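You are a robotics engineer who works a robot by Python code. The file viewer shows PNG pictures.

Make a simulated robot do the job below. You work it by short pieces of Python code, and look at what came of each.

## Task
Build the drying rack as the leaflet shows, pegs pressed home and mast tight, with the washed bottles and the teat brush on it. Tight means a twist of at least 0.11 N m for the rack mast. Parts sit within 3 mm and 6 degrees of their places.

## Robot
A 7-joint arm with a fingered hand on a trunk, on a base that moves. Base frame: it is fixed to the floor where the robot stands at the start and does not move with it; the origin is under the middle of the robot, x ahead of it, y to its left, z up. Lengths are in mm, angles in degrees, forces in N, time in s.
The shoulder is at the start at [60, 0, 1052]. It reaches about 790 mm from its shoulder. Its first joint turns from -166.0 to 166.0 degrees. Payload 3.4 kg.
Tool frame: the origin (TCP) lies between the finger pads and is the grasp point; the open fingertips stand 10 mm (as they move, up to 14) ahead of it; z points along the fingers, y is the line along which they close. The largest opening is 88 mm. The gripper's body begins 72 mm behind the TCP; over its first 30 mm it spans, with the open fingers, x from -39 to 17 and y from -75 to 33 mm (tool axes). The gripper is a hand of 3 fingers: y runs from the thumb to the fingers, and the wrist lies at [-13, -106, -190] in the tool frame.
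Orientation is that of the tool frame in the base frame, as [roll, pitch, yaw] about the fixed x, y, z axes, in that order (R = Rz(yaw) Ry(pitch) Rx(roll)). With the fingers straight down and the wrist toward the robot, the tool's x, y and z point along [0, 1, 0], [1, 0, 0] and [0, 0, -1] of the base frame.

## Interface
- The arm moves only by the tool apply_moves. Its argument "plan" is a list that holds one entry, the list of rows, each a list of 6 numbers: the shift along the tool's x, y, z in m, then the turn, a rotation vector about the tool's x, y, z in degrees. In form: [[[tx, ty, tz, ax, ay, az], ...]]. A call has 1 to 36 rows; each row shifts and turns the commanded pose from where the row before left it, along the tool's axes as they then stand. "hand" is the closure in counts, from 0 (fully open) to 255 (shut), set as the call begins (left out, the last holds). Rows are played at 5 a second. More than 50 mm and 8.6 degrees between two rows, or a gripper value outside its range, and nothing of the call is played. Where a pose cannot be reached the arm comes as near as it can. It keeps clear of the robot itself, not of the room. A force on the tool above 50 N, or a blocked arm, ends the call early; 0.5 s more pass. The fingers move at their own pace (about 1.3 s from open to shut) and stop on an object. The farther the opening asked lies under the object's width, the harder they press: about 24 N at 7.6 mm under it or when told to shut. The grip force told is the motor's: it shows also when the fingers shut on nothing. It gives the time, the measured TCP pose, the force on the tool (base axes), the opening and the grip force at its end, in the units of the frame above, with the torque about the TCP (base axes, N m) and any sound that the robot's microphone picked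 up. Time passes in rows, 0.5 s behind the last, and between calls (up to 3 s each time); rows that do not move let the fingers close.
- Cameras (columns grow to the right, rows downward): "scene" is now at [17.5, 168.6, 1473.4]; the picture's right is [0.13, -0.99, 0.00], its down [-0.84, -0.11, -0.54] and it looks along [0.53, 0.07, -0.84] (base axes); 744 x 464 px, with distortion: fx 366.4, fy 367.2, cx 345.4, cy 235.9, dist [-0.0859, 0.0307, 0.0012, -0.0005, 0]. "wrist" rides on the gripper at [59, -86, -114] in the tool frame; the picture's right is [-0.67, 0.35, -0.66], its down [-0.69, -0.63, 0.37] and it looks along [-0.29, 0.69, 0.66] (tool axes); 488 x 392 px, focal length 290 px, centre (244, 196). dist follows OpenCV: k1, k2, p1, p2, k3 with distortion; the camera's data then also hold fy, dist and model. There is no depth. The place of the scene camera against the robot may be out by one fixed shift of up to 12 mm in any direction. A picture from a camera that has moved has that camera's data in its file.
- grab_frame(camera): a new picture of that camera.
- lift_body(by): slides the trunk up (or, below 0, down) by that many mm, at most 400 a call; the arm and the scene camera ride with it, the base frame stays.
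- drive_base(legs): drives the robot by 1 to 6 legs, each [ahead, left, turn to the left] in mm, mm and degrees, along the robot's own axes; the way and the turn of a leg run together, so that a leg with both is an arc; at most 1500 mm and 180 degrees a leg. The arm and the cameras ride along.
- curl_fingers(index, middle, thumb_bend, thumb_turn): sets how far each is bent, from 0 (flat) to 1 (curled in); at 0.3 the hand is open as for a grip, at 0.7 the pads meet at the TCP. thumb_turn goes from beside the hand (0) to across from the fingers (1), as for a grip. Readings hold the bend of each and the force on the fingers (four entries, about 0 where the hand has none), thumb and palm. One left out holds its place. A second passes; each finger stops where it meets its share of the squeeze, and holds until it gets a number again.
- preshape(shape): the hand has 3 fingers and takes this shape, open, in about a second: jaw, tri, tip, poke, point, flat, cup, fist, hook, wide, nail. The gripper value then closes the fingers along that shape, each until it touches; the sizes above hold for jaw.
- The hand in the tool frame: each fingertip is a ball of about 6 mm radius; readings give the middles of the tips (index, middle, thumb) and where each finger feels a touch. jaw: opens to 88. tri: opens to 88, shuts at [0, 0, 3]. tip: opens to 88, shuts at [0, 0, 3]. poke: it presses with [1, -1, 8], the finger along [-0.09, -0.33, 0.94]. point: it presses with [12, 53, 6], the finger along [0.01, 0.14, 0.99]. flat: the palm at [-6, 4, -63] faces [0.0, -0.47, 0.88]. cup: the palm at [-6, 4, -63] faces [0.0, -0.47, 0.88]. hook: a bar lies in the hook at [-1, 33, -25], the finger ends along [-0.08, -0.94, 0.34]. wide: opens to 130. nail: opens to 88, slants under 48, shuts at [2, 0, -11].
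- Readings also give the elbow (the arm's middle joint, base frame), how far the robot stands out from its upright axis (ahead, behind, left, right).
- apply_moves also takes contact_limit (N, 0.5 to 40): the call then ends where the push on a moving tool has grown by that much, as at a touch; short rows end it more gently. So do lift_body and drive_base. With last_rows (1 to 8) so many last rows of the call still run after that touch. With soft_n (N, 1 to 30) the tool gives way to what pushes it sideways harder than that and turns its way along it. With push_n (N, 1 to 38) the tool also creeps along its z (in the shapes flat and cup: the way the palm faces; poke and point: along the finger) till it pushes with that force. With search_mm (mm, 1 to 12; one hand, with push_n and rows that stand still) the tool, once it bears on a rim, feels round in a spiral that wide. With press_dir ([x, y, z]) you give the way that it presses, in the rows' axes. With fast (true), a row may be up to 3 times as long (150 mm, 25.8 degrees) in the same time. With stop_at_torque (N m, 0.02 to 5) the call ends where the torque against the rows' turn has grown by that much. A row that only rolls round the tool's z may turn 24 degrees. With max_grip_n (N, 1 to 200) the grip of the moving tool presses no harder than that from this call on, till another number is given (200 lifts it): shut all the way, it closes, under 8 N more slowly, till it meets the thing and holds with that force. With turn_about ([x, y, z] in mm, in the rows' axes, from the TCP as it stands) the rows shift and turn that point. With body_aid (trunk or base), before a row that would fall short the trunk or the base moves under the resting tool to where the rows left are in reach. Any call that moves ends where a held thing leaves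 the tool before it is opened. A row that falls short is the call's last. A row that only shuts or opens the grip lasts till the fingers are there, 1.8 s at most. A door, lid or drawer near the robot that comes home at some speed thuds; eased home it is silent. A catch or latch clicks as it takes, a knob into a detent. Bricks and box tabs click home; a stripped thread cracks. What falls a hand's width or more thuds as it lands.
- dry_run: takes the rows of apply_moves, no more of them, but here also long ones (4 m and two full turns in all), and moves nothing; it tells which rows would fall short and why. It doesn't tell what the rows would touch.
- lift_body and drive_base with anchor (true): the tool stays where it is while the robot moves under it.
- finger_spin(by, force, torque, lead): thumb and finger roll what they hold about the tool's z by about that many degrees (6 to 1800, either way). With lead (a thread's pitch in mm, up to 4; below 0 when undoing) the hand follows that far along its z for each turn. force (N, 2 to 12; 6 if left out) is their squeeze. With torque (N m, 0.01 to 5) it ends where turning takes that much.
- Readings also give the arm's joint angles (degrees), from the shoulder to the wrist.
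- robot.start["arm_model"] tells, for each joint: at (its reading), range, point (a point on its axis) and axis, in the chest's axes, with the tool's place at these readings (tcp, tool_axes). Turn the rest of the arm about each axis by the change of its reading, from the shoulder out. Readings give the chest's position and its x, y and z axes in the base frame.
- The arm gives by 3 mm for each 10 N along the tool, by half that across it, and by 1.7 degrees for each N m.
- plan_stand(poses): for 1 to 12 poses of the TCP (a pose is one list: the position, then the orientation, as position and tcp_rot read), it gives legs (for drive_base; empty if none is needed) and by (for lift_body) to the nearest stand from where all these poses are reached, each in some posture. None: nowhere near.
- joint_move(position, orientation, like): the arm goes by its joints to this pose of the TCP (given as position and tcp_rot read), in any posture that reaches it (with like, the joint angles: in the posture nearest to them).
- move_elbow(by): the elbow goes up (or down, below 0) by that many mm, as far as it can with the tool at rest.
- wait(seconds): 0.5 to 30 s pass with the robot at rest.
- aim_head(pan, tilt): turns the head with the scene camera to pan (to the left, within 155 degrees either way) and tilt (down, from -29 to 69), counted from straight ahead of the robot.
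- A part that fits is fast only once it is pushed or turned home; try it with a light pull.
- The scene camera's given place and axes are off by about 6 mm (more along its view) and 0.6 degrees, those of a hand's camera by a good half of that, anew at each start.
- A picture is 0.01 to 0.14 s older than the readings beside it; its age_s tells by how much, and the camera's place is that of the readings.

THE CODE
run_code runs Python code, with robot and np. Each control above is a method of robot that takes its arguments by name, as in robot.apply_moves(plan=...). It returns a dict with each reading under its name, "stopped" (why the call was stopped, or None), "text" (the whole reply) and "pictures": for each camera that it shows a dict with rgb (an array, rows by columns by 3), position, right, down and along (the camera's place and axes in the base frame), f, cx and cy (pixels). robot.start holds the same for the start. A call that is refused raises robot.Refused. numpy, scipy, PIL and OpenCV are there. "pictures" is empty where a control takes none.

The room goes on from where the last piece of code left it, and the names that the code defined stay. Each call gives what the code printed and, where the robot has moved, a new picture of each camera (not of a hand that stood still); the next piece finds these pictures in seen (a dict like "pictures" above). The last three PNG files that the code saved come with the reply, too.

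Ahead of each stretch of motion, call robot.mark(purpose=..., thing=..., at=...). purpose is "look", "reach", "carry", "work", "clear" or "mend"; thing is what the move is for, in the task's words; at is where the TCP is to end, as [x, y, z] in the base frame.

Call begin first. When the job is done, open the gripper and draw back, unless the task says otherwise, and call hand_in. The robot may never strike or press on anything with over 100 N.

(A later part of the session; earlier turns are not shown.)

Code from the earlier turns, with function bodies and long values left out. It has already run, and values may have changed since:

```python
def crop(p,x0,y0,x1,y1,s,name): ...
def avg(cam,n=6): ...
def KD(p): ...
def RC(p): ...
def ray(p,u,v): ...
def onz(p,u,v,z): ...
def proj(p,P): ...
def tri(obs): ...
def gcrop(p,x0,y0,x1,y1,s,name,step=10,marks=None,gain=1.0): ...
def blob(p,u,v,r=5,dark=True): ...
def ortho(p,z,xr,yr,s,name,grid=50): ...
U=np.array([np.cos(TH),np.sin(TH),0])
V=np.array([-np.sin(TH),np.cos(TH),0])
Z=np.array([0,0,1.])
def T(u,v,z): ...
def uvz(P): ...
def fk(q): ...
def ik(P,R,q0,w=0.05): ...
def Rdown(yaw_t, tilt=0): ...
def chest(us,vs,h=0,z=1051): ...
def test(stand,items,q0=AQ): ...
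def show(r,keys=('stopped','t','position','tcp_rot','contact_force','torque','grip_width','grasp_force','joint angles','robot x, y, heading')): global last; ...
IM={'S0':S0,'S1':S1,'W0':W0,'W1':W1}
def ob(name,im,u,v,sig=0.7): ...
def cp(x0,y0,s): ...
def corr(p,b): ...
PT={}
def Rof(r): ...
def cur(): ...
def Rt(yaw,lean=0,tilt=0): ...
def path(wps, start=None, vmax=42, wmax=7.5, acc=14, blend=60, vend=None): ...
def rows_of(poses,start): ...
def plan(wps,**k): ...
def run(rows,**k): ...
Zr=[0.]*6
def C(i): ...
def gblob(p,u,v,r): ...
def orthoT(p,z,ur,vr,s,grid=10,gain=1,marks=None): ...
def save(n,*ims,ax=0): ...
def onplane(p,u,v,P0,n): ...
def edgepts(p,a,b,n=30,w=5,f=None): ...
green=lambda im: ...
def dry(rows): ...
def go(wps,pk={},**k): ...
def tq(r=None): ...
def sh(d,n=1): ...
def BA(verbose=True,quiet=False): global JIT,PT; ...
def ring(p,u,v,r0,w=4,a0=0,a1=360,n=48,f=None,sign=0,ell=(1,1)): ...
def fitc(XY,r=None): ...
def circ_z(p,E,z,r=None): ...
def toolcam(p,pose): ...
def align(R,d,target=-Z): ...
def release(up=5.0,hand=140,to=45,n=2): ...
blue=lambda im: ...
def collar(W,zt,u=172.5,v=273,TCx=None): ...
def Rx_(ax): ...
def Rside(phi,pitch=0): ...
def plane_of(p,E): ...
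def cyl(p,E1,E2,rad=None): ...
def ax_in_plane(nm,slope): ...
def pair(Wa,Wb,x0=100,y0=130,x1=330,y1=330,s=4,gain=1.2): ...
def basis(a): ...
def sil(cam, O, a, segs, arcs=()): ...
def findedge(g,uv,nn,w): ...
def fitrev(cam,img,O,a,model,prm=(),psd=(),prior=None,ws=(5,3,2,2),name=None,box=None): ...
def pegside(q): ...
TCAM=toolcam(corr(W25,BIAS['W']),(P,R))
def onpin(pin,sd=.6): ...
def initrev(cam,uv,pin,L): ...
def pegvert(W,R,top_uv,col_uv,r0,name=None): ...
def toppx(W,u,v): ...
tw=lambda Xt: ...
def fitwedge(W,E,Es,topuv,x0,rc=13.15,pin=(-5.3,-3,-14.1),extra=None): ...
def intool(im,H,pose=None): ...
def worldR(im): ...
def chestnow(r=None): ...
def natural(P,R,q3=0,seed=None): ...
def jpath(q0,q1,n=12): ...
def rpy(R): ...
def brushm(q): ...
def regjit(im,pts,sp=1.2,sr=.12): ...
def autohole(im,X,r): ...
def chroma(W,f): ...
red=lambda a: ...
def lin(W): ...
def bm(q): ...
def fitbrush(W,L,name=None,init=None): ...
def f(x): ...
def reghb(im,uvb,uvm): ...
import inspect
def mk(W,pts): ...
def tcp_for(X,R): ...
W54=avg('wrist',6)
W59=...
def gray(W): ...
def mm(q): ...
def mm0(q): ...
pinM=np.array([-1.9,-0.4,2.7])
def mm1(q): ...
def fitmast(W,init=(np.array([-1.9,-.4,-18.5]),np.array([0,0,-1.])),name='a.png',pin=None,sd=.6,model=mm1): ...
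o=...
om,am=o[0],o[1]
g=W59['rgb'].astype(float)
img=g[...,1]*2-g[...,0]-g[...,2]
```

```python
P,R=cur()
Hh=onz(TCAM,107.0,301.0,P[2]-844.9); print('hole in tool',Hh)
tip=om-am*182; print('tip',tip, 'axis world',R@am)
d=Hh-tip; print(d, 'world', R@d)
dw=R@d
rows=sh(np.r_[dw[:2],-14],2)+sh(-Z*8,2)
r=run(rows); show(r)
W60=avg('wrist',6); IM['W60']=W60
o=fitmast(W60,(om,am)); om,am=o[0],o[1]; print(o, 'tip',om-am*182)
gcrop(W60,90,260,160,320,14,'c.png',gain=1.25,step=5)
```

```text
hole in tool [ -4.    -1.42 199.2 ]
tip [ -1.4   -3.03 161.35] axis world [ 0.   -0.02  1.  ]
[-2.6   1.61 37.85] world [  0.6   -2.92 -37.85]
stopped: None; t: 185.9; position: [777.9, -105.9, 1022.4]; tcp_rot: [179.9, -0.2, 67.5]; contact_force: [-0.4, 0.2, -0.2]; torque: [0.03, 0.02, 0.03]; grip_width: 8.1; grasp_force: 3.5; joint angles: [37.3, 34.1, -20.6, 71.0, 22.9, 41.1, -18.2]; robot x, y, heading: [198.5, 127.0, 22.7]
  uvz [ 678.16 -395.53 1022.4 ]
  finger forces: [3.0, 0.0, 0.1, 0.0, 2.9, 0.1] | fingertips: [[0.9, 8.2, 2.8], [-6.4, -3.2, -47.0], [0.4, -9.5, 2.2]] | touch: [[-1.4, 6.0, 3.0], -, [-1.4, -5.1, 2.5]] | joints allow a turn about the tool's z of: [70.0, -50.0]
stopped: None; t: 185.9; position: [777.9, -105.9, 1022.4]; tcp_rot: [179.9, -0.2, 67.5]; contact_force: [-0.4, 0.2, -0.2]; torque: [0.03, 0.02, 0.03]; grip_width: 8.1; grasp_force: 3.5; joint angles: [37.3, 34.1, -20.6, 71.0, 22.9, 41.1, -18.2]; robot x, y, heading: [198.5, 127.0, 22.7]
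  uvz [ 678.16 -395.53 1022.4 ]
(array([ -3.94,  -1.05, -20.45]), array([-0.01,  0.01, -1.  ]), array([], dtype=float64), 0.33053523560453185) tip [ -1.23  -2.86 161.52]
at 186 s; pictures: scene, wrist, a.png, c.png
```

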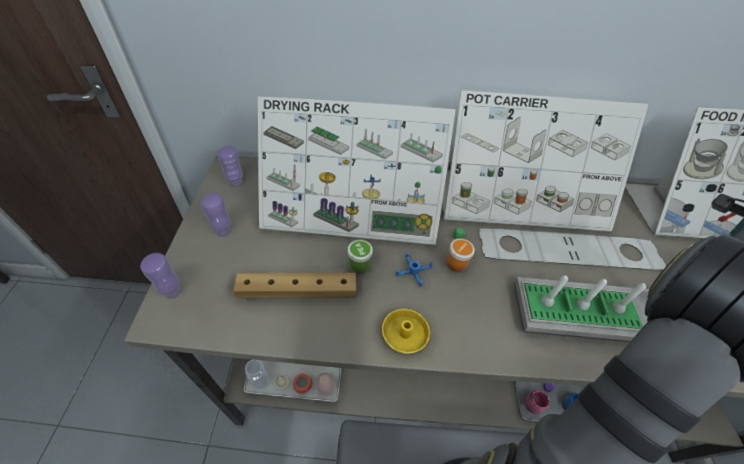

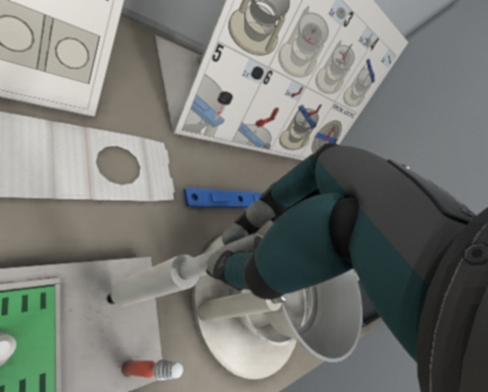

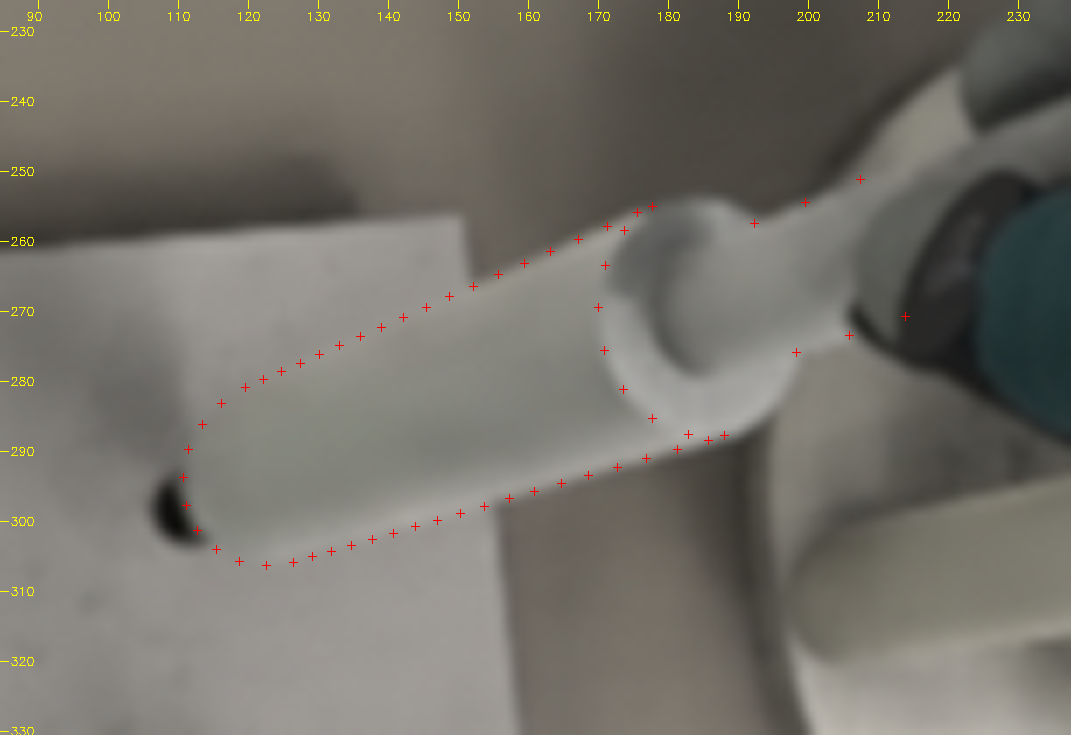

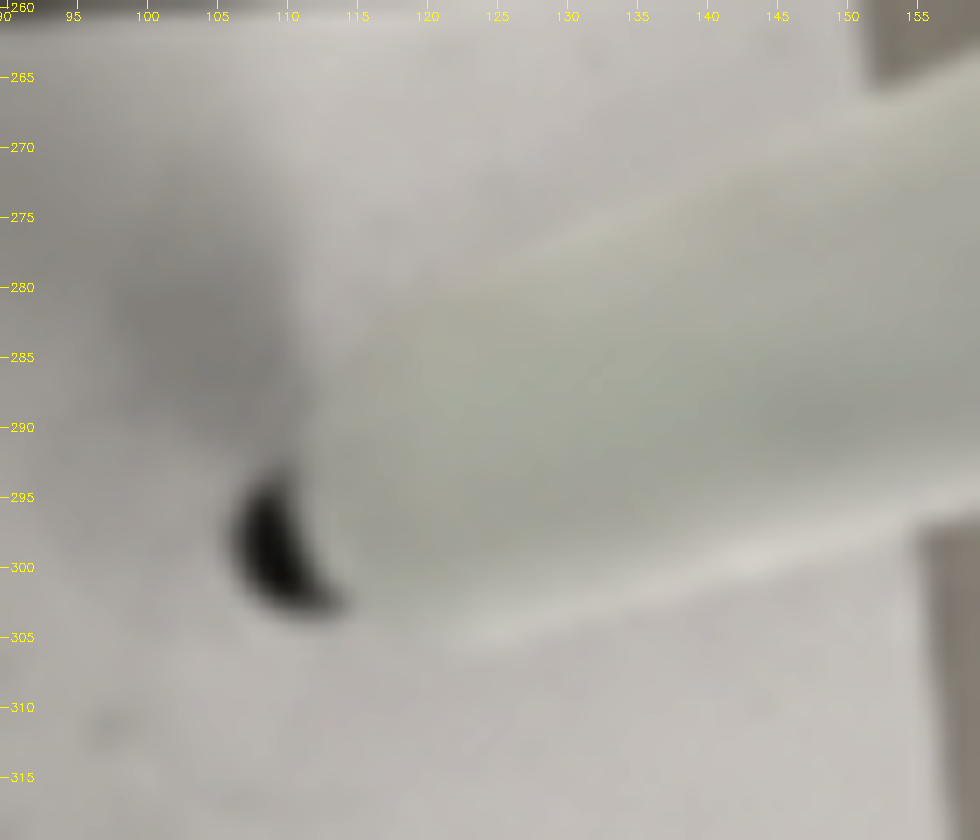

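```python
P,R=cur()
Hh=onz(TCAM,112.1,297.9,P[2]-844.9); tip=om-am*182; d=Hh-tip; dw=R@d; print(Hh,tip,dw)
rows=sh(np.r_[dw[:2],-4])+sh(-Z*24,12)
r=run(rows,contact_limit=1.5); show(r)
W61=avg('wrist',6); IM['W61']=W61
o=fitmast(W61,(om,am)); print(o, 'tip',o[0]-o[1]*182, 'foot above base',cur()[0][2]-844.9-(o[0]-o[1]*170)[2])
gcrop(W61,90,260,160,320,14,'c.png',gain=1.25,step=5)
```

```text
[ -1.75  -2.82 177.5 ] [ -1.23  -2.86 161.52] [ -0.11  -0.46 -15.98]
stopped: stopped in row 10: the force on the tool changed by as much as was asked; the commanded pose now lies on the row's line, as far along as the tool got; t: 188.4; position: [778.3, -102.4, 1003.9]; tcp_rot: [-179.8, -0.4, 67.8]; contact_force: [-1.4, 3.1, 0.2]; torque: [0.01, 0.0, 0.01]; grip_width: 8.7; grasp_force: 5.0; joint angles: [37.6, 34.8, -19.7, 73.1, 23.8, 38.6, -19.2]; robot x, y, heading: [198.5, 127.1, 22.7]
  uvz [ 679.87 -392.45 1003.9 ]
  finger forces: [3.4, 0.0, 0.0, 0.0, 6.4, 0.0] | fingertips: [[0.9, 7.7, 2.8], [-6.6, -2.2, -48.6], [0.6, -11.0, 2.8]] | touch: [[0.6, 5.4, 2.7], -, [-0.2, -7.6, 2.4]] | joints allow a turn about the tool's z of: [80.0, -50.0] | stopped in row 10: the force on the tool changed by as much as was asked; the commanded pose now lies on the row's line, as far along as the tool got
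stopped: stopped in row 10: the force on the tool changed by as much as was asked; the commanded pose now lies on the row's line, as far along as the tool got; t: 188.4; position: [778.3, -102.4, 1003.9]; tcp_rot: [-179.8, -0.4, 67.8]; contact_force: [-1.4, 3.1, 0.2]; torque: [0.01, 0.0, 0.01]; grip_width: 8.7; grasp_force: 5.0; joint angles: [37.6, 34.8, -19.7, 73.1, 23.8, 38.6, -19.2]; robot x, y, heading: [198.5, 127.1, 22.7]
  uvz [ 679.87 -392.45 1003.9 ]
(array([ -2.05,  -2.97, -19.81]), array([ 0.01, -0.01, -1.  ]), array([], dtype=float64), 0.24439991785479478) tip [ -4.36  -1.61 162.17] foot above base 8.827325587847554
at 188 s; pictures: scene, wrist, a.png, c.png
```

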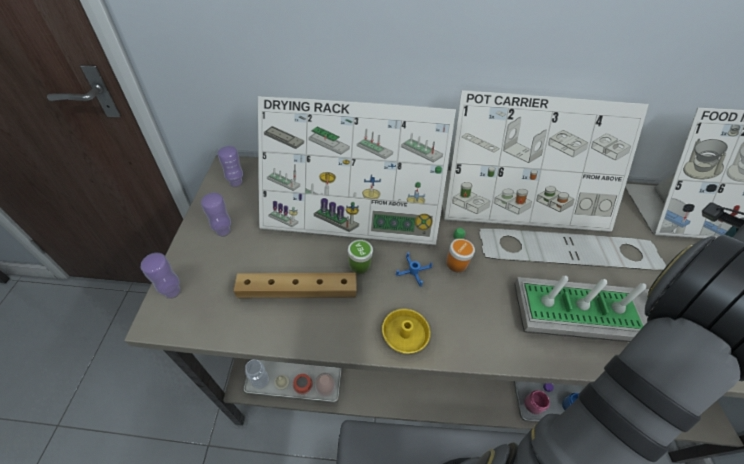

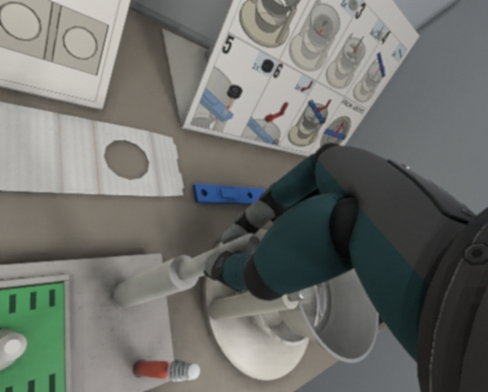

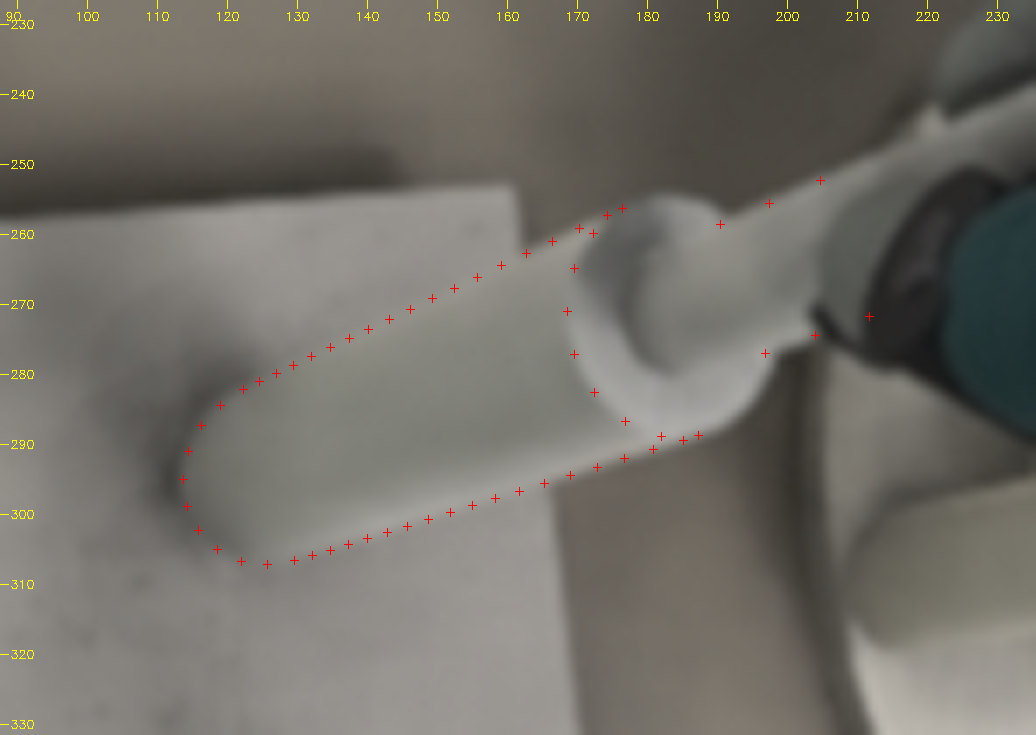

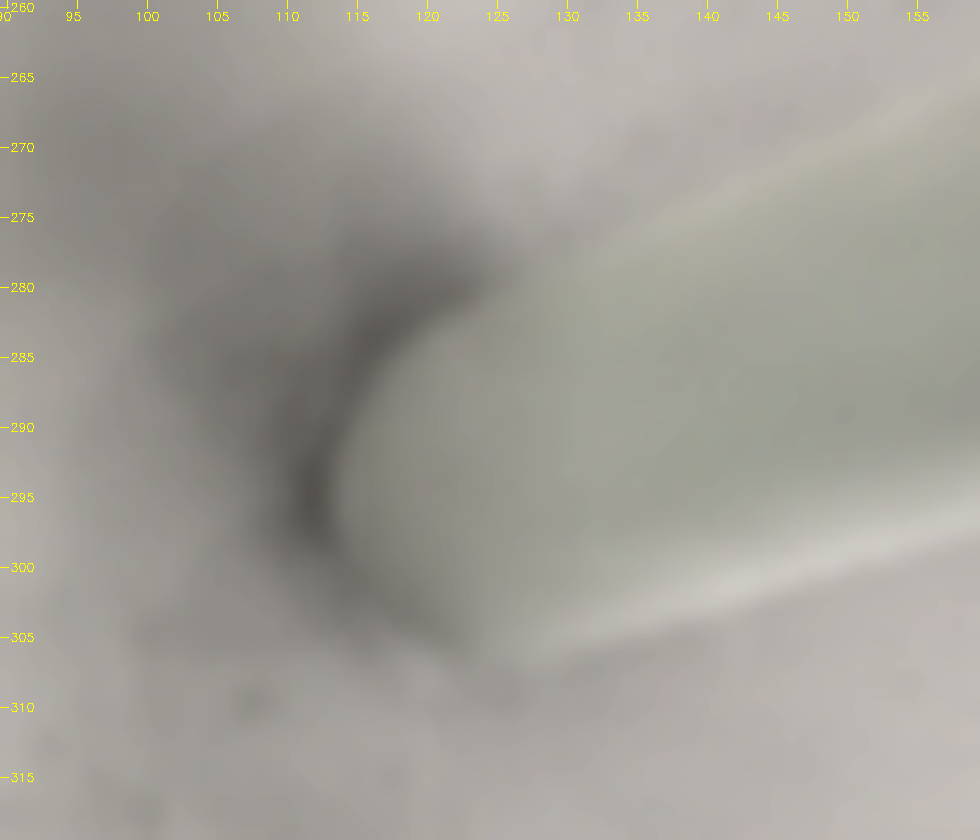

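```python
P,R=cur()
robot.mark(purpose="work",thing="rack mast",at=list(map(float,P-Z*9)))
r=run([[0.0013,-0.0017,0,0,0,0],Zr]); show(r)
r=robot.finger_spin(by=360,force=7,torque=0.15,lead=2.5); last=r
print(r['text'])
W62=avg('wrist',6); IM['W62']=W62
def fitmast2(W,init,name='a.png'):
    P,R=cur(); up=R.T@Z
    return fitrev(TCAM,W,init[0],init[1],mm1,prior=lambda o,a:(a-up)/0.006,ws=(4,3,2,1.5),name=name)
o=fitmast2(W62,(o[0],o[1])); print(o, 'foot above base',cur()[0][2]-844.9-(o[0]-o[1]*170)[2])
```

```text
stopped: None; t: 189.0; position: [777.9, -103.2, 1004.8]; tcp_rot: [-179.9, -0.4, 67.8]; contact_force: [-0.1, 3.5, 0.6]; torque: [0.0, 0.01, -0.01]; grip_width: 7.9; grasp_force: 9.0; joint angles: [37.5, 34.4, -19.6, 73.7, 23.8, 38.2, -19.3]; robot x, y, heading: [198.5, 127.0, 22.7]
  uvz [ 679.19 -393.03 1004.8 ]
  finger forces: [7.0, 0.0, 0.0, 0.0, 8.6, 0.2] | fingertips: [[0.9, 7.7, 2.8], [-6.2, -2.0, -49.3], [1.3, -9.8, 1.6]] | touch: [[-1.1, 4.7, 3.1], -, [0.3, -6.6, 1.8]] | joints allow a turn about the tool's z of: [80.0, -60.0]
stopped: None; t: 189.0; position: [777.9, -103.2, 1004.8]; tcp_rot: [-179.9, -0.4, 67.8]; contact_force: [-0.1, 3.5, 0.6]; torque: [0.0, 0.01, -0.01]; grip_width: 7.9; grasp_force: 9.0; joint angles: [37.5, 34.4, -19.6, 73.7, 23.8, 38.2, -19.3]; robot x, y, heading: [198.5, 127.0, 22.7]
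  uvz [ 679.19 -393.03 1004.8 ]
t: 239.4
position: [775.8, -105.2, 997.9]
tcp_rot: [179.9, -0.5, 44.6]
contact_force: [-2.7, -0.7, 2.6]
mean force: [-0.2, -0.22, 1.36]
torque: [-0.01, -0.05, 0.02]
grip_width: 12.5
grasp_force: 0.1
shape: tip
bend: [0.62, 0.93, 0.64, 1.0]
finger forces: [0.0, 3.4, 0.0, 0.1, 0.1, 0.1]
fingertips: [[-0.2, 12.8, 3.7], [-7.2, -2.6, -40.4], [0.8, -13.8, 2.7]]
touch: [-, [-3.0, 1.5, -22.8], -]
joint angles: [23.8, 37.3, -33.4, 74.6, 10.4, 37.8, 16.7]
elbow: [432.0, 123.8, 1242.7]
trunk travel left (down, up): [-526.0, 64.0]
robot x, y, heading: [198.5, 127.0, 22.7]
stands out: [479.0, 265.0, 265.0, 475.0]
chest position: [195.9, 126.7, 1052.3]
chest axes: [[0.9228, 0.3853, 0.0007], [-0.3853, 0.9228, -0.0001], [-0.0007, -0.0002, 1.0]]
head pan, tilt: [5.0, 50.0]
fingers rolled: 360.0
strokes: 7
(array([ -3.56,   3.78, -12.87]), array([-0.,  0., -1.]), array([], dtype=float64), 0.6649594676952796) foot above base -4.12796008700866
at 239 s; pictures: scene, wrist, a.png
```

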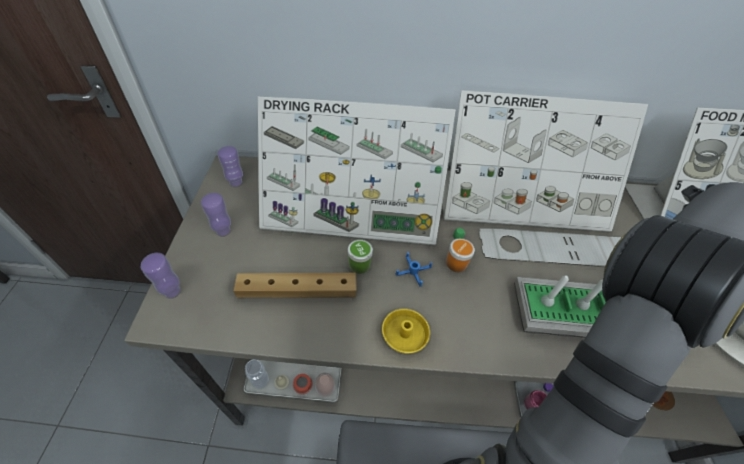

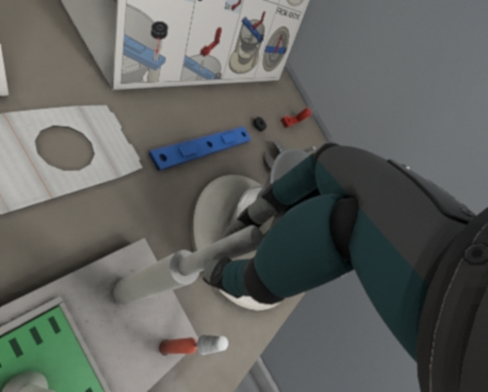

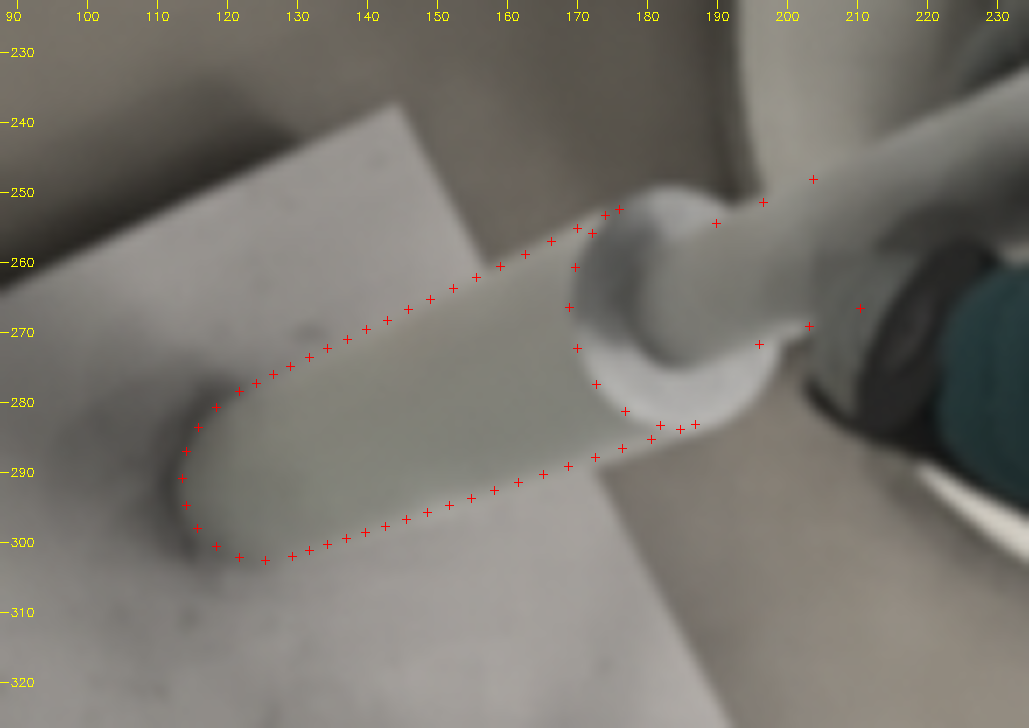

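```python
def mm2(q):
    return ([(-168,11.03,-74,11.03,18),(-60,5.95,-50,5.95,3)],[(-70,11.03,-1,80,9),(-169.7,10.75,-1,70,9)])
def fitmast2(W,init,name='a.png',R=None,sd=0.004):
    R=cur()[1] if R is None else R; up=R.T@Z
    return fitrev(TCAM,W,init[0],up,mm2,prior=lambda o,a:(a-up)/sd,ws=(3,2,2,1.5),name=name)
P,R=cur()
for z0 in (-18,-22,-25):
    o=fitmast2(W62,(np.array([-1,1.,z0]),)); print(o, 'foot above base',P[2]-844.9-(o[0]-o[1]*170)[2])
gcrop(W62,160,200,290,300,9,'b.png',gain=1.5)
c=C('W62'); hm=PT['hm']
print(proj(c,hm),[ (z,proj(c,hm+Z*z)[0]) for z in (0,6,100,106,170,176)])
```

```text
(array([ -2.82,   2.8 , -14.63]), array([-0.,  0., -1.]), array([], dtype=float64), 0.6152894986837713) foot above base -2.3672011404463547
(array([ -2.69,   2.67, -14.94]), array([ 0.,  0., -1.]), array([], dtype=float64), 0.6121663988137421) foot above base -2.063241291023928
(array([ -2.62,   2.61, -15.01]), array([ 0.,  0., -1.]), array([], dtype=float64), 0.6021394908758387) foot above base -1.985019059965282
[[123.56 290.78]] [(0, array([123.56, 290.78])), (6, array([126.13, 289.68])), (100, array([180.22, 266.47])), (106, array([184.89, 264.47])), (170, array([250.61, 236.27])), (176, array([258.8 , 232.76]))]
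at 239 s; pictures: a.png, b.png
```

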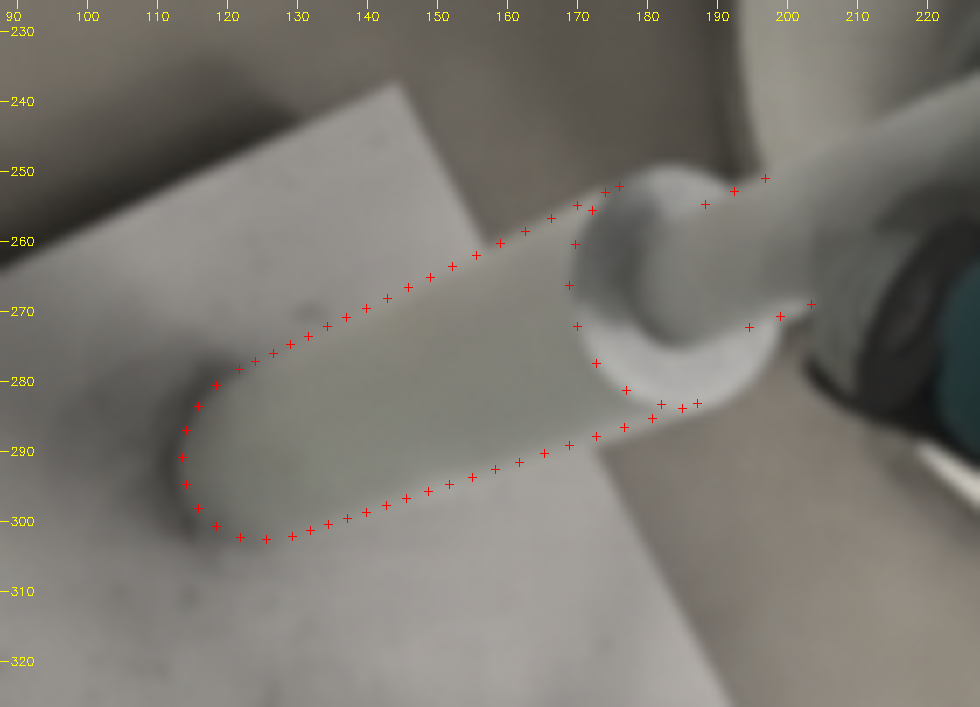

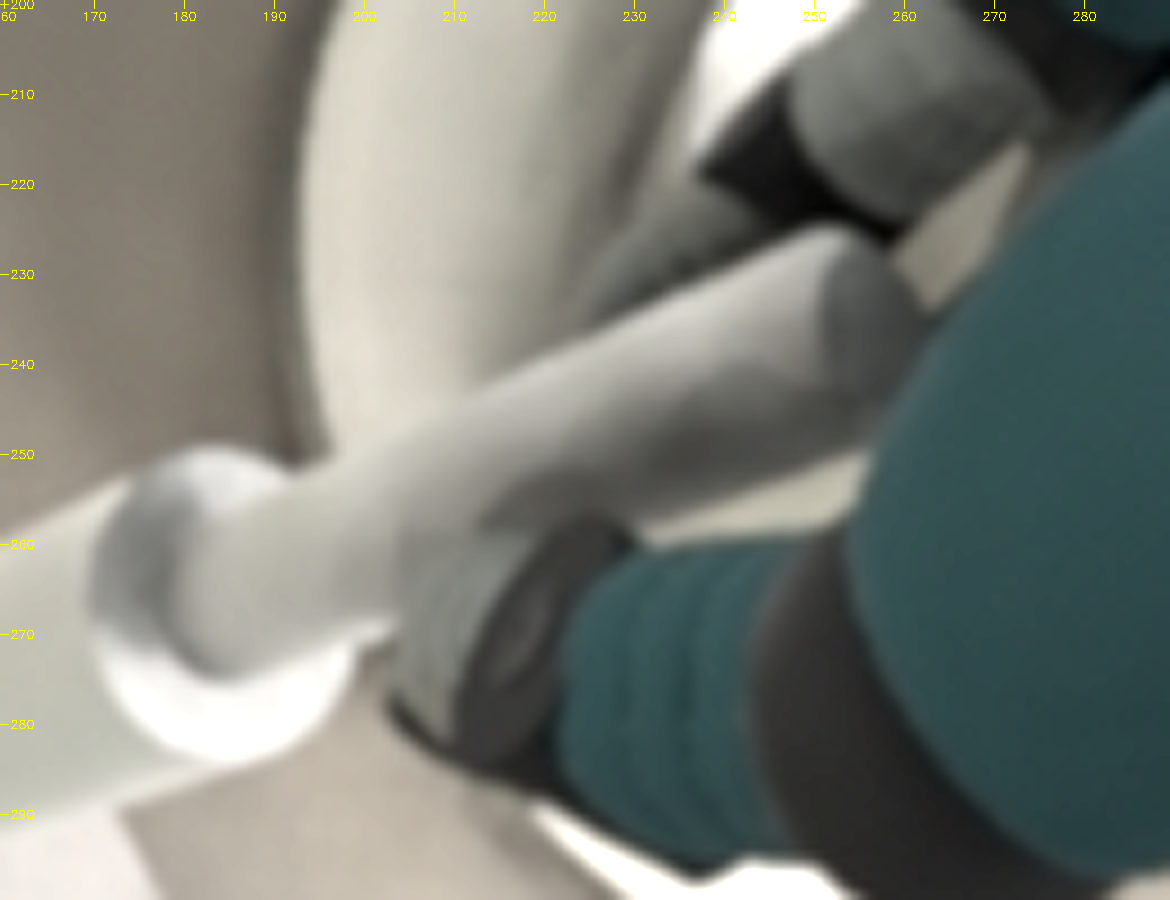

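```python
P,R=cur()
Xs=onz(TCAM,184,266.5,P[2]-950.3); Xt=onz(TCAM,256.5,234.5,P[2]-1020.3); print(Xs,Xt)
r=run([[0.0008,0.0008,-0.005,0,0,0]]); show(r)
r=robot.finger_spin(by=900,force=8,lead=3); last=r
print(r['text'])
W63=avg('wrist',6); IM['W63']=W63
c=C('W63')
gcrop(W63,100,200,290,330,6,'b.png',gain=1.4,marks=[tuple(proj(c,hm+Z*z)[0]) for z in (0,100,170)])
```

```text
[-0.12 -1.31 47.6 ] [  1.77  -1.83 -22.4 ]
stopped: None; t: 240.1; position: [778.4, -105.5, 1002.9]; tcp_rot: [-179.9, -0.4, 44.5]; contact_force: [-0.2, 0.7, -0.3]; torque: [0.03, -0.01, -0.03]; grip_width: 12.5; grasp_force: 0.1; joint angles: [24.0, 37.4, -33.4, 73.4, 10.4, 38.9, 16.6]; robot x, y, heading: [198.5, 127.1, 22.7]
  uvz [ 678.77 -395.35 1002.9 ]
  finger forces: [0.0, 0.0, 0.0, 0.1, 0.1, 0.0] | fingertips: [[-0.2, 12.8, 3.7], [-6.9, -2.3, -38.3], [0.8, -13.8, 2.7]] | joints allow a turn about the tool's z of: [50.0, -80.0]
stopped: None; t: 240.1; position: [778.4, -105.5, 1002.9]; tcp_rot: [-179.9, -0.4, 44.5]; contact_force: [-0.2, 0.7, -0.3]; torque: [0.03, -0.01, -0.03]; grip_width: 12.5; grasp_force: 0.1; joint angles: [24.0, 37.4, -33.4, 73.4, 10.4, 38.9, 16.6]; robot x, y, heading: [198.5, 127.1, 22.7]
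  uvz [ 678.77 -395.35 1002.9 ]
t: 309.8
position: [775.1, -104.5, 997.4]
tcp_rot: [179.8, -0.5, 14.1]
contact_force: [0.0, -0.4, -0.5]
mean force: [-0.37, -1.08, 0.09]
torque: [-0.01, 0.01, 0.0]
grip_width: 12.0
grasp_force: 0.0
shape: tip
bend: [0.65, 1.0, 0.66, 1.0]
finger forces: [0.6, 0.0, 0.1, 0.0, 0.2, 0.1]
fingertips: [[1.7, 11.9, 3.3], [-7.1, -1.9, -49.2], [-4.1, -10.6, 2.2]]
touch: [[-0.5, 7.2, 3.2], -, -]
joint angles: [15.4, 48.5, -45.9, 62.9, 3.4, 55.2, 54.8]
elbow: [464.3, 149.9, 1208.7]
trunk travel left (down, up): [-526.0, 64.0]
robot x, y, heading: [198.5, 127.1, 22.7]
stands out: [537.0, 265.0, 265.0, 470.0]
chest position: [196.5, 126.8, 1052.2]
chest axes: [[0.9228, 0.3854, 0.0001], [-0.3854, 0.9228, 0.0001], [-0.0001, -0.0001, 1.0]]
head pan, tilt: [5.0, 50.0]
fingers rolled: 840.0
strokes: 22
at 310 s; pictures: scene, wrist, b.png
```

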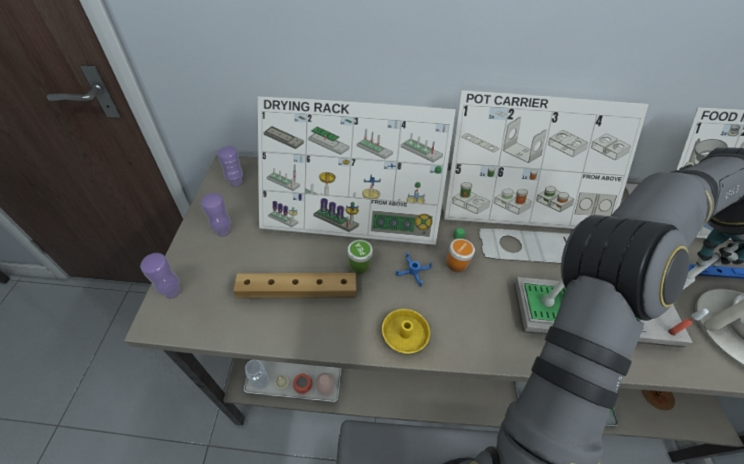

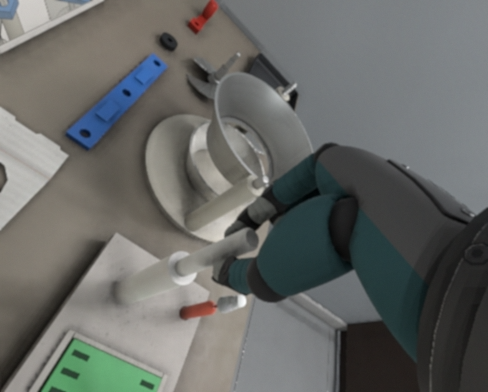

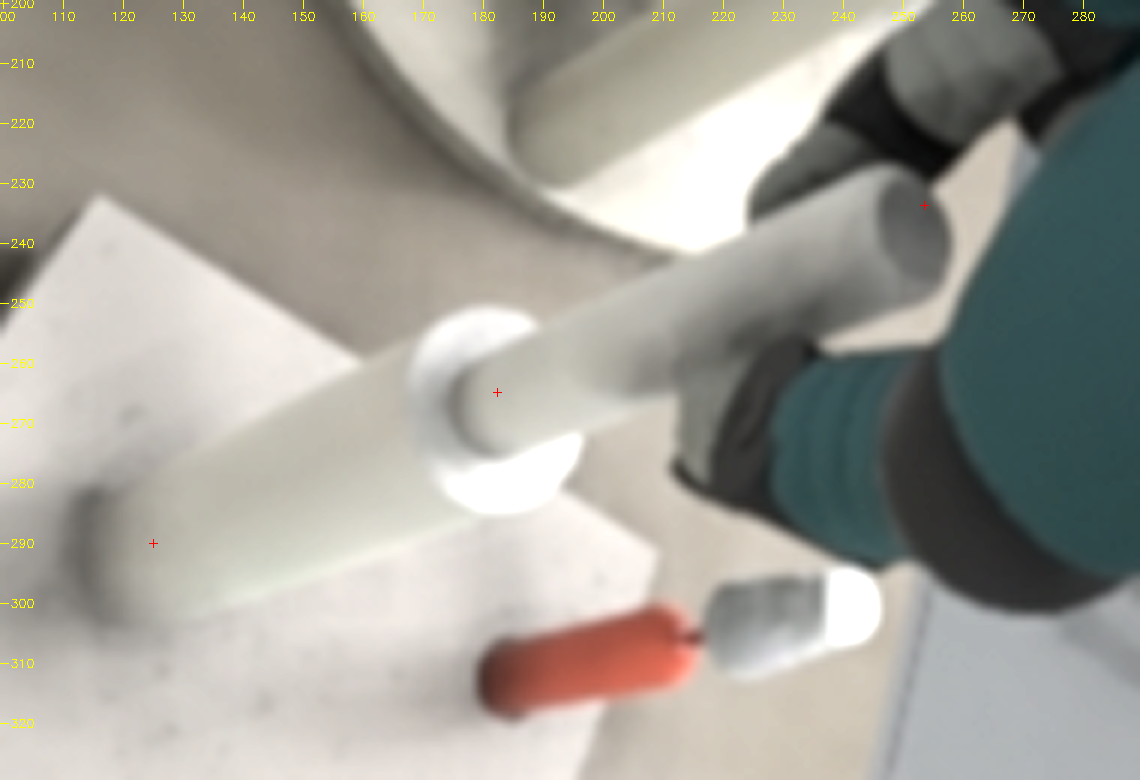

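```python
print({k:v for k,v in r.items() if k not in('pictures','text')})
P,R=cur()
for (u,v,z) in [(251.7,237.8,1014.9),(182,268,944.9),(126,292,844.9)]:
    print(uvz(onz(c,u,v,z)), onz(TCAM,u,v,P[2]-z))
o=fitmast2(W63,(np.array([-1,0.,-17.5]),)); print(o, 'foot above base',P[2]-844.9-(o[0]-o[1]*170)[2])
S14=avg('scene',6); IM['S14']=S14
gcrop(S14,620,220,744,350,8,'b.png',marks=[tuple(proj(C('S14'),hm+Z*z)[0]) for z in (0,100)])
```

```text
{'stopped': None, 't': 309.8, 'position': [775.1, -104.5, 997.4], 'tcp_rot': [179.8, -0.5, 14.1], 'contact_force': [0.0, -0.4, -0.5], 'mean force': [-0.37, -1.08, 0.09], 'torque': [-0.01, 0.01, 0.0], 'grip_width': 12.0, 'grasp_force': 0.0, 'shape': 'tip', 'bend': [0.65, 1.0, 0.66, 1.0], 'finger forces': [0.6, 0.0, 0.1, 0.0, 0.2, 0.1], 'fingertips': [[1.7, 11.9, 3.3], [-7.1, -1.9, -49.2], [-4.1, -10.6, 2.2]], 'touch': [[-0.5, 7.2, 3.2], None, None], 'joint angles': [15.4, 48.5, -45.9, 62.9, 3.4, 55.2, 54.8], 'elbow': [464.3, 149.9, 1208.7], 'trunk travel left (down, up)': [-526.0, 64.0], 'robot x, y, heading': [198.5, 127.1, 22.7], 'stands out': [537.0, 265.0, 265.0, 470.0], 'chest position': [196.5, 126.8, 1052.2], 'chest axes': [[0.9228, 0.3854, 0.0001], [-0.3854, 0.9228, 0.0001], [-0.0001, -0.0001, 1.0]], 'head pan, tilt': [5.0, 50.0], 'fingers rolled': 840.0, 'strokes': 22}
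[ 677.87 -390.39 1014.9 ] [  0.6   -1.14 -17.5 ]
[ 676.79 -391.23  944.9 ] [-1.22 -0.42 52.5 ]
[ 675.79 -392.12  844.9 ] [ -3.4    0.32 152.5 ]
(array([-3.72,  5.74, -9.93]), array([-0.01,  0.03, -1.  ]), array([], dtype=float64), 0.7048379900908898) foot above base -7.480583916092542
at 310 s; pictures: a.png, b.png
```

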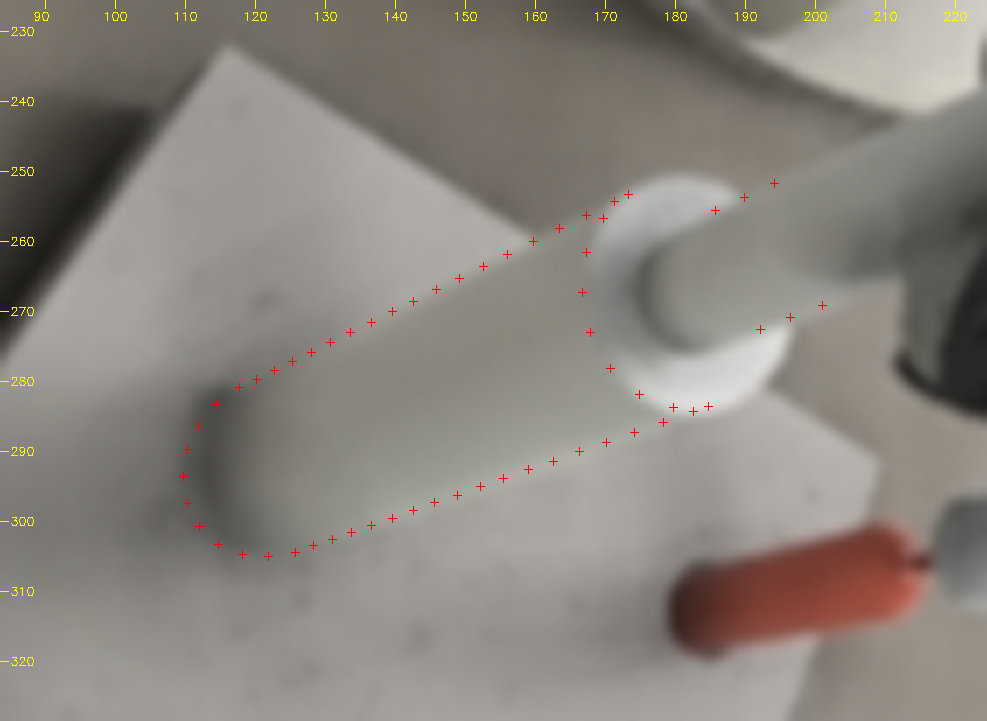

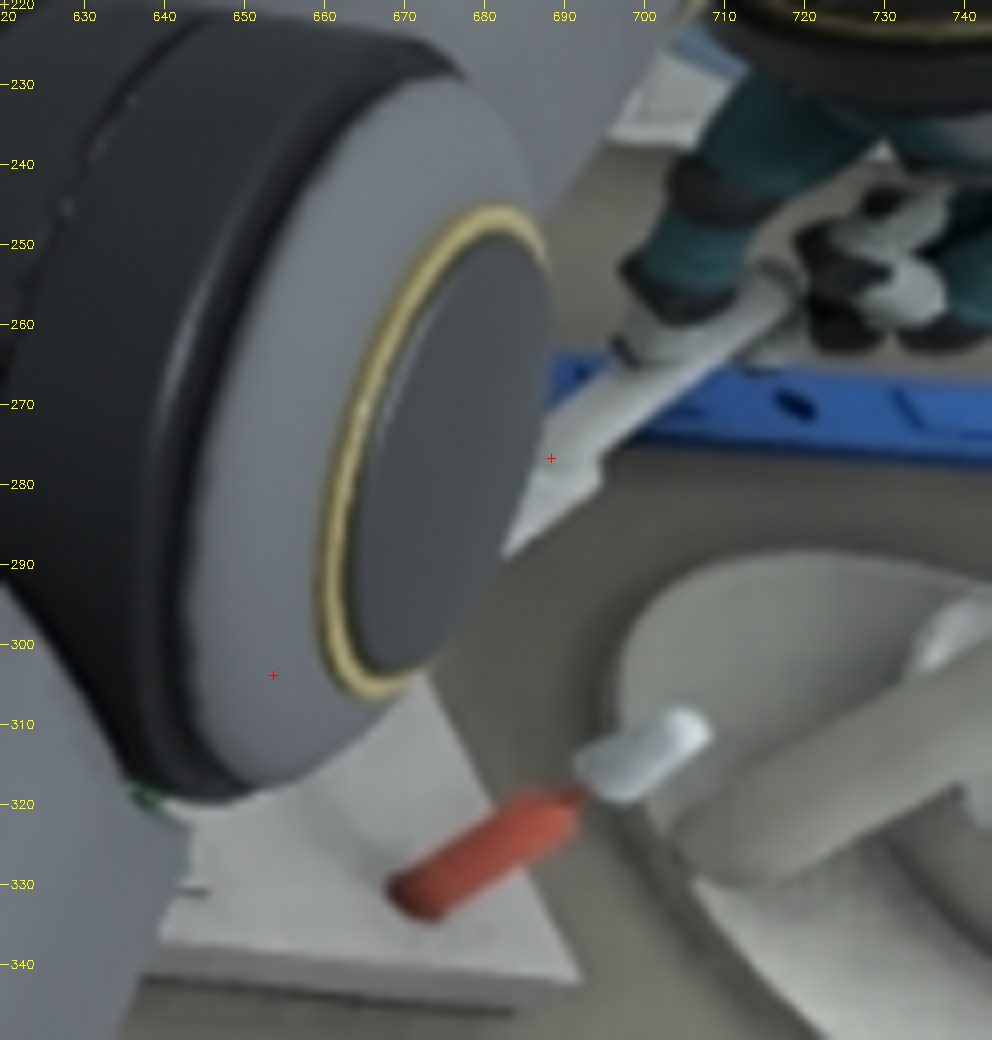

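```python
P,R=cur()
Xm=P+R@np.array([0.1,-0.9,2.7]); print(uvz(Xm))
AIM2=np.array([-0.8,-0.7,2.7])
R2=Rt(-20)
P2=Xm-R2@AIM2
r=go([(P2,R2)],dict(wmax=8),hand=170,max_grip_n=200); show(r)
W64=avg('wrist',6); IM['W64']=W64
c=C('W64')
gcrop(W64,100,200,290,330,6,'b.png',gain=1.3,marks=[tuple(proj(TCAM,np.array([AIM2[0],AIM2[1],z]))[0]) for z in (-17.5,2.7,52.5,152.5)])
```

```text
[ 676.36 -392.3   994.7 ]
stopped: None; t: 312.9; position: [775.6, -102.3, 995.9]; tcp_rot: [179.8, -0.3, 92.4]; contact_force: [0.7, -0.3, -0.1]; torque: [-0.01, 0.01, 0.0]; grip_width: 31.7; grasp_force: 0.0; joint angles: [57.2, 38.4, 3.0, 67.1, 26.3, 46.1, -48.6]; robot x, y, heading: [198.5, 127.1, 22.7]
  uvz [ 677.41 -391.32  995.9 ]
  finger forces: [0.0, 0.1, 0.1, 0.0, 0.0, 0.1] | fingertips: [[0.5, 21.3, 2.9], [-8.0, -2.5, -40.2], [-1.5, -21.8, 1.8]] | joints allow a turn about the tool's z of: [100.0, -30.0]
stopped: None; t: 312.9; position: [775.6, -102.3, 995.9]; tcp_rot: [179.8, -0.3, 92.4]; contact_force: [0.7, -0.3, -0.1]; torque: [-0.01, 0.01, 0.0]; grip_width: 31.7; grasp_force: 0.0; joint angles: [57.2, 38.4, 3.0, 67.1, 26.3, 46.1, -48.6]; robot x, y, heading: [198.5, 127.1, 22.7]
  uvz [ 677.41 -391.32  995.9 ]
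at 313 s; pictures: scene, wrist, b.png
```

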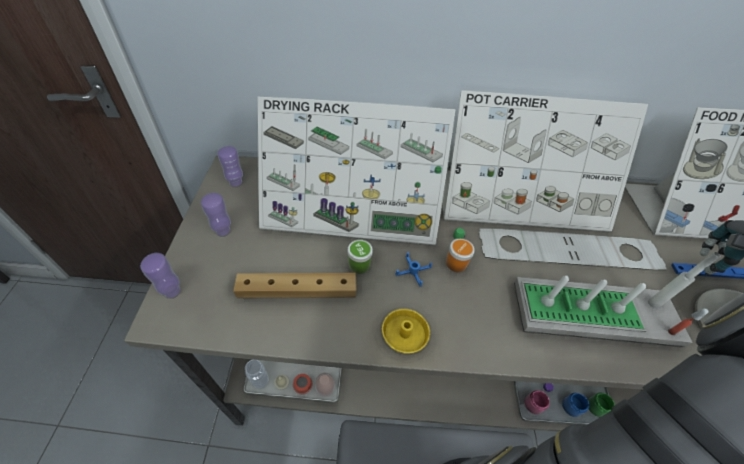

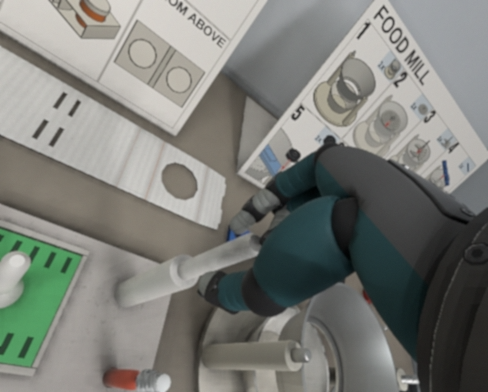

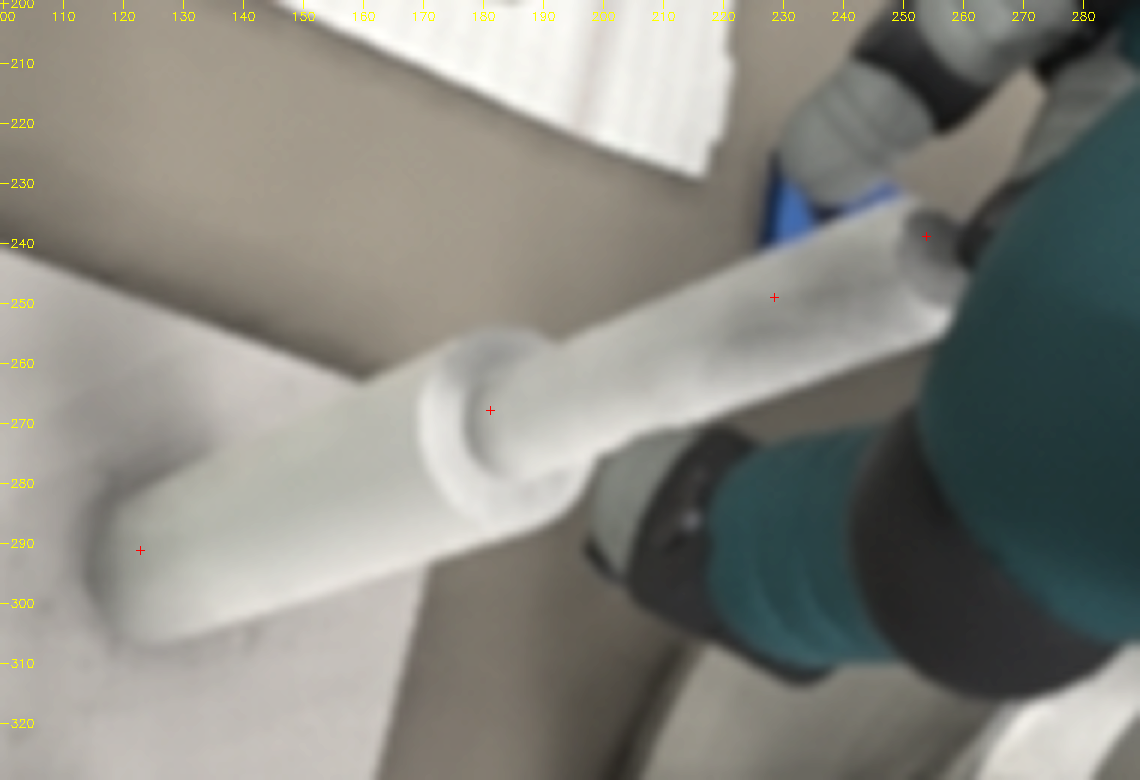

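```python
P,R=cur()
c63,c64=C('W63'),C('W64')
for nm,a,b in [('top',(251.7,237.8),(255,242)),('sh',(182,268),(184,270.7))]:
    X=tri([(c63,*a),(c64,*b)]); print(nm,uvz(X[0]),X[1])
for (u,v,z) in [(255,242,1014.9),(184,270.7,944.9),(127,294,844.9)]:
    print(uvz(onz(c64,u,v,z)), onz(TCAM,u,v,P[2]-z))
S15=avg('scene',6); IM['S15']=S15
gcrop(S15,630,240,730,330,11,'b.png',marks=[tuple(proj(C('S15'),hm+Z*z)[0]) for z in (0,100,170)],gain=1.2)
gcrop(W64,100,265,160,320,16,'a.png',gain=1.2,step=5,marks=[tuple(p) for p in proj(c64,np.array([hm+11*(np.cos(t)*U+np.sin(t)*V) for t in np.linspace(0,6.28,24)]))])
```

```text
top [ 676.92 -391.66 1013.7 ] [0.3, 0.3]
sh [ 676.76 -391.62  945.08] [0.4, 0.4]
[ 676.26 -390.95 1014.9 ] [ -1.18  -2.95 -19.  ]
[ 676.87 -392.2   944.9 ] [-2.84 -1.77 51.  ]
[ 677.23 -393.62  844.9 ] [ -4.83  -1.02 151.  ]
at 313 s; pictures: b.png, a.png
```

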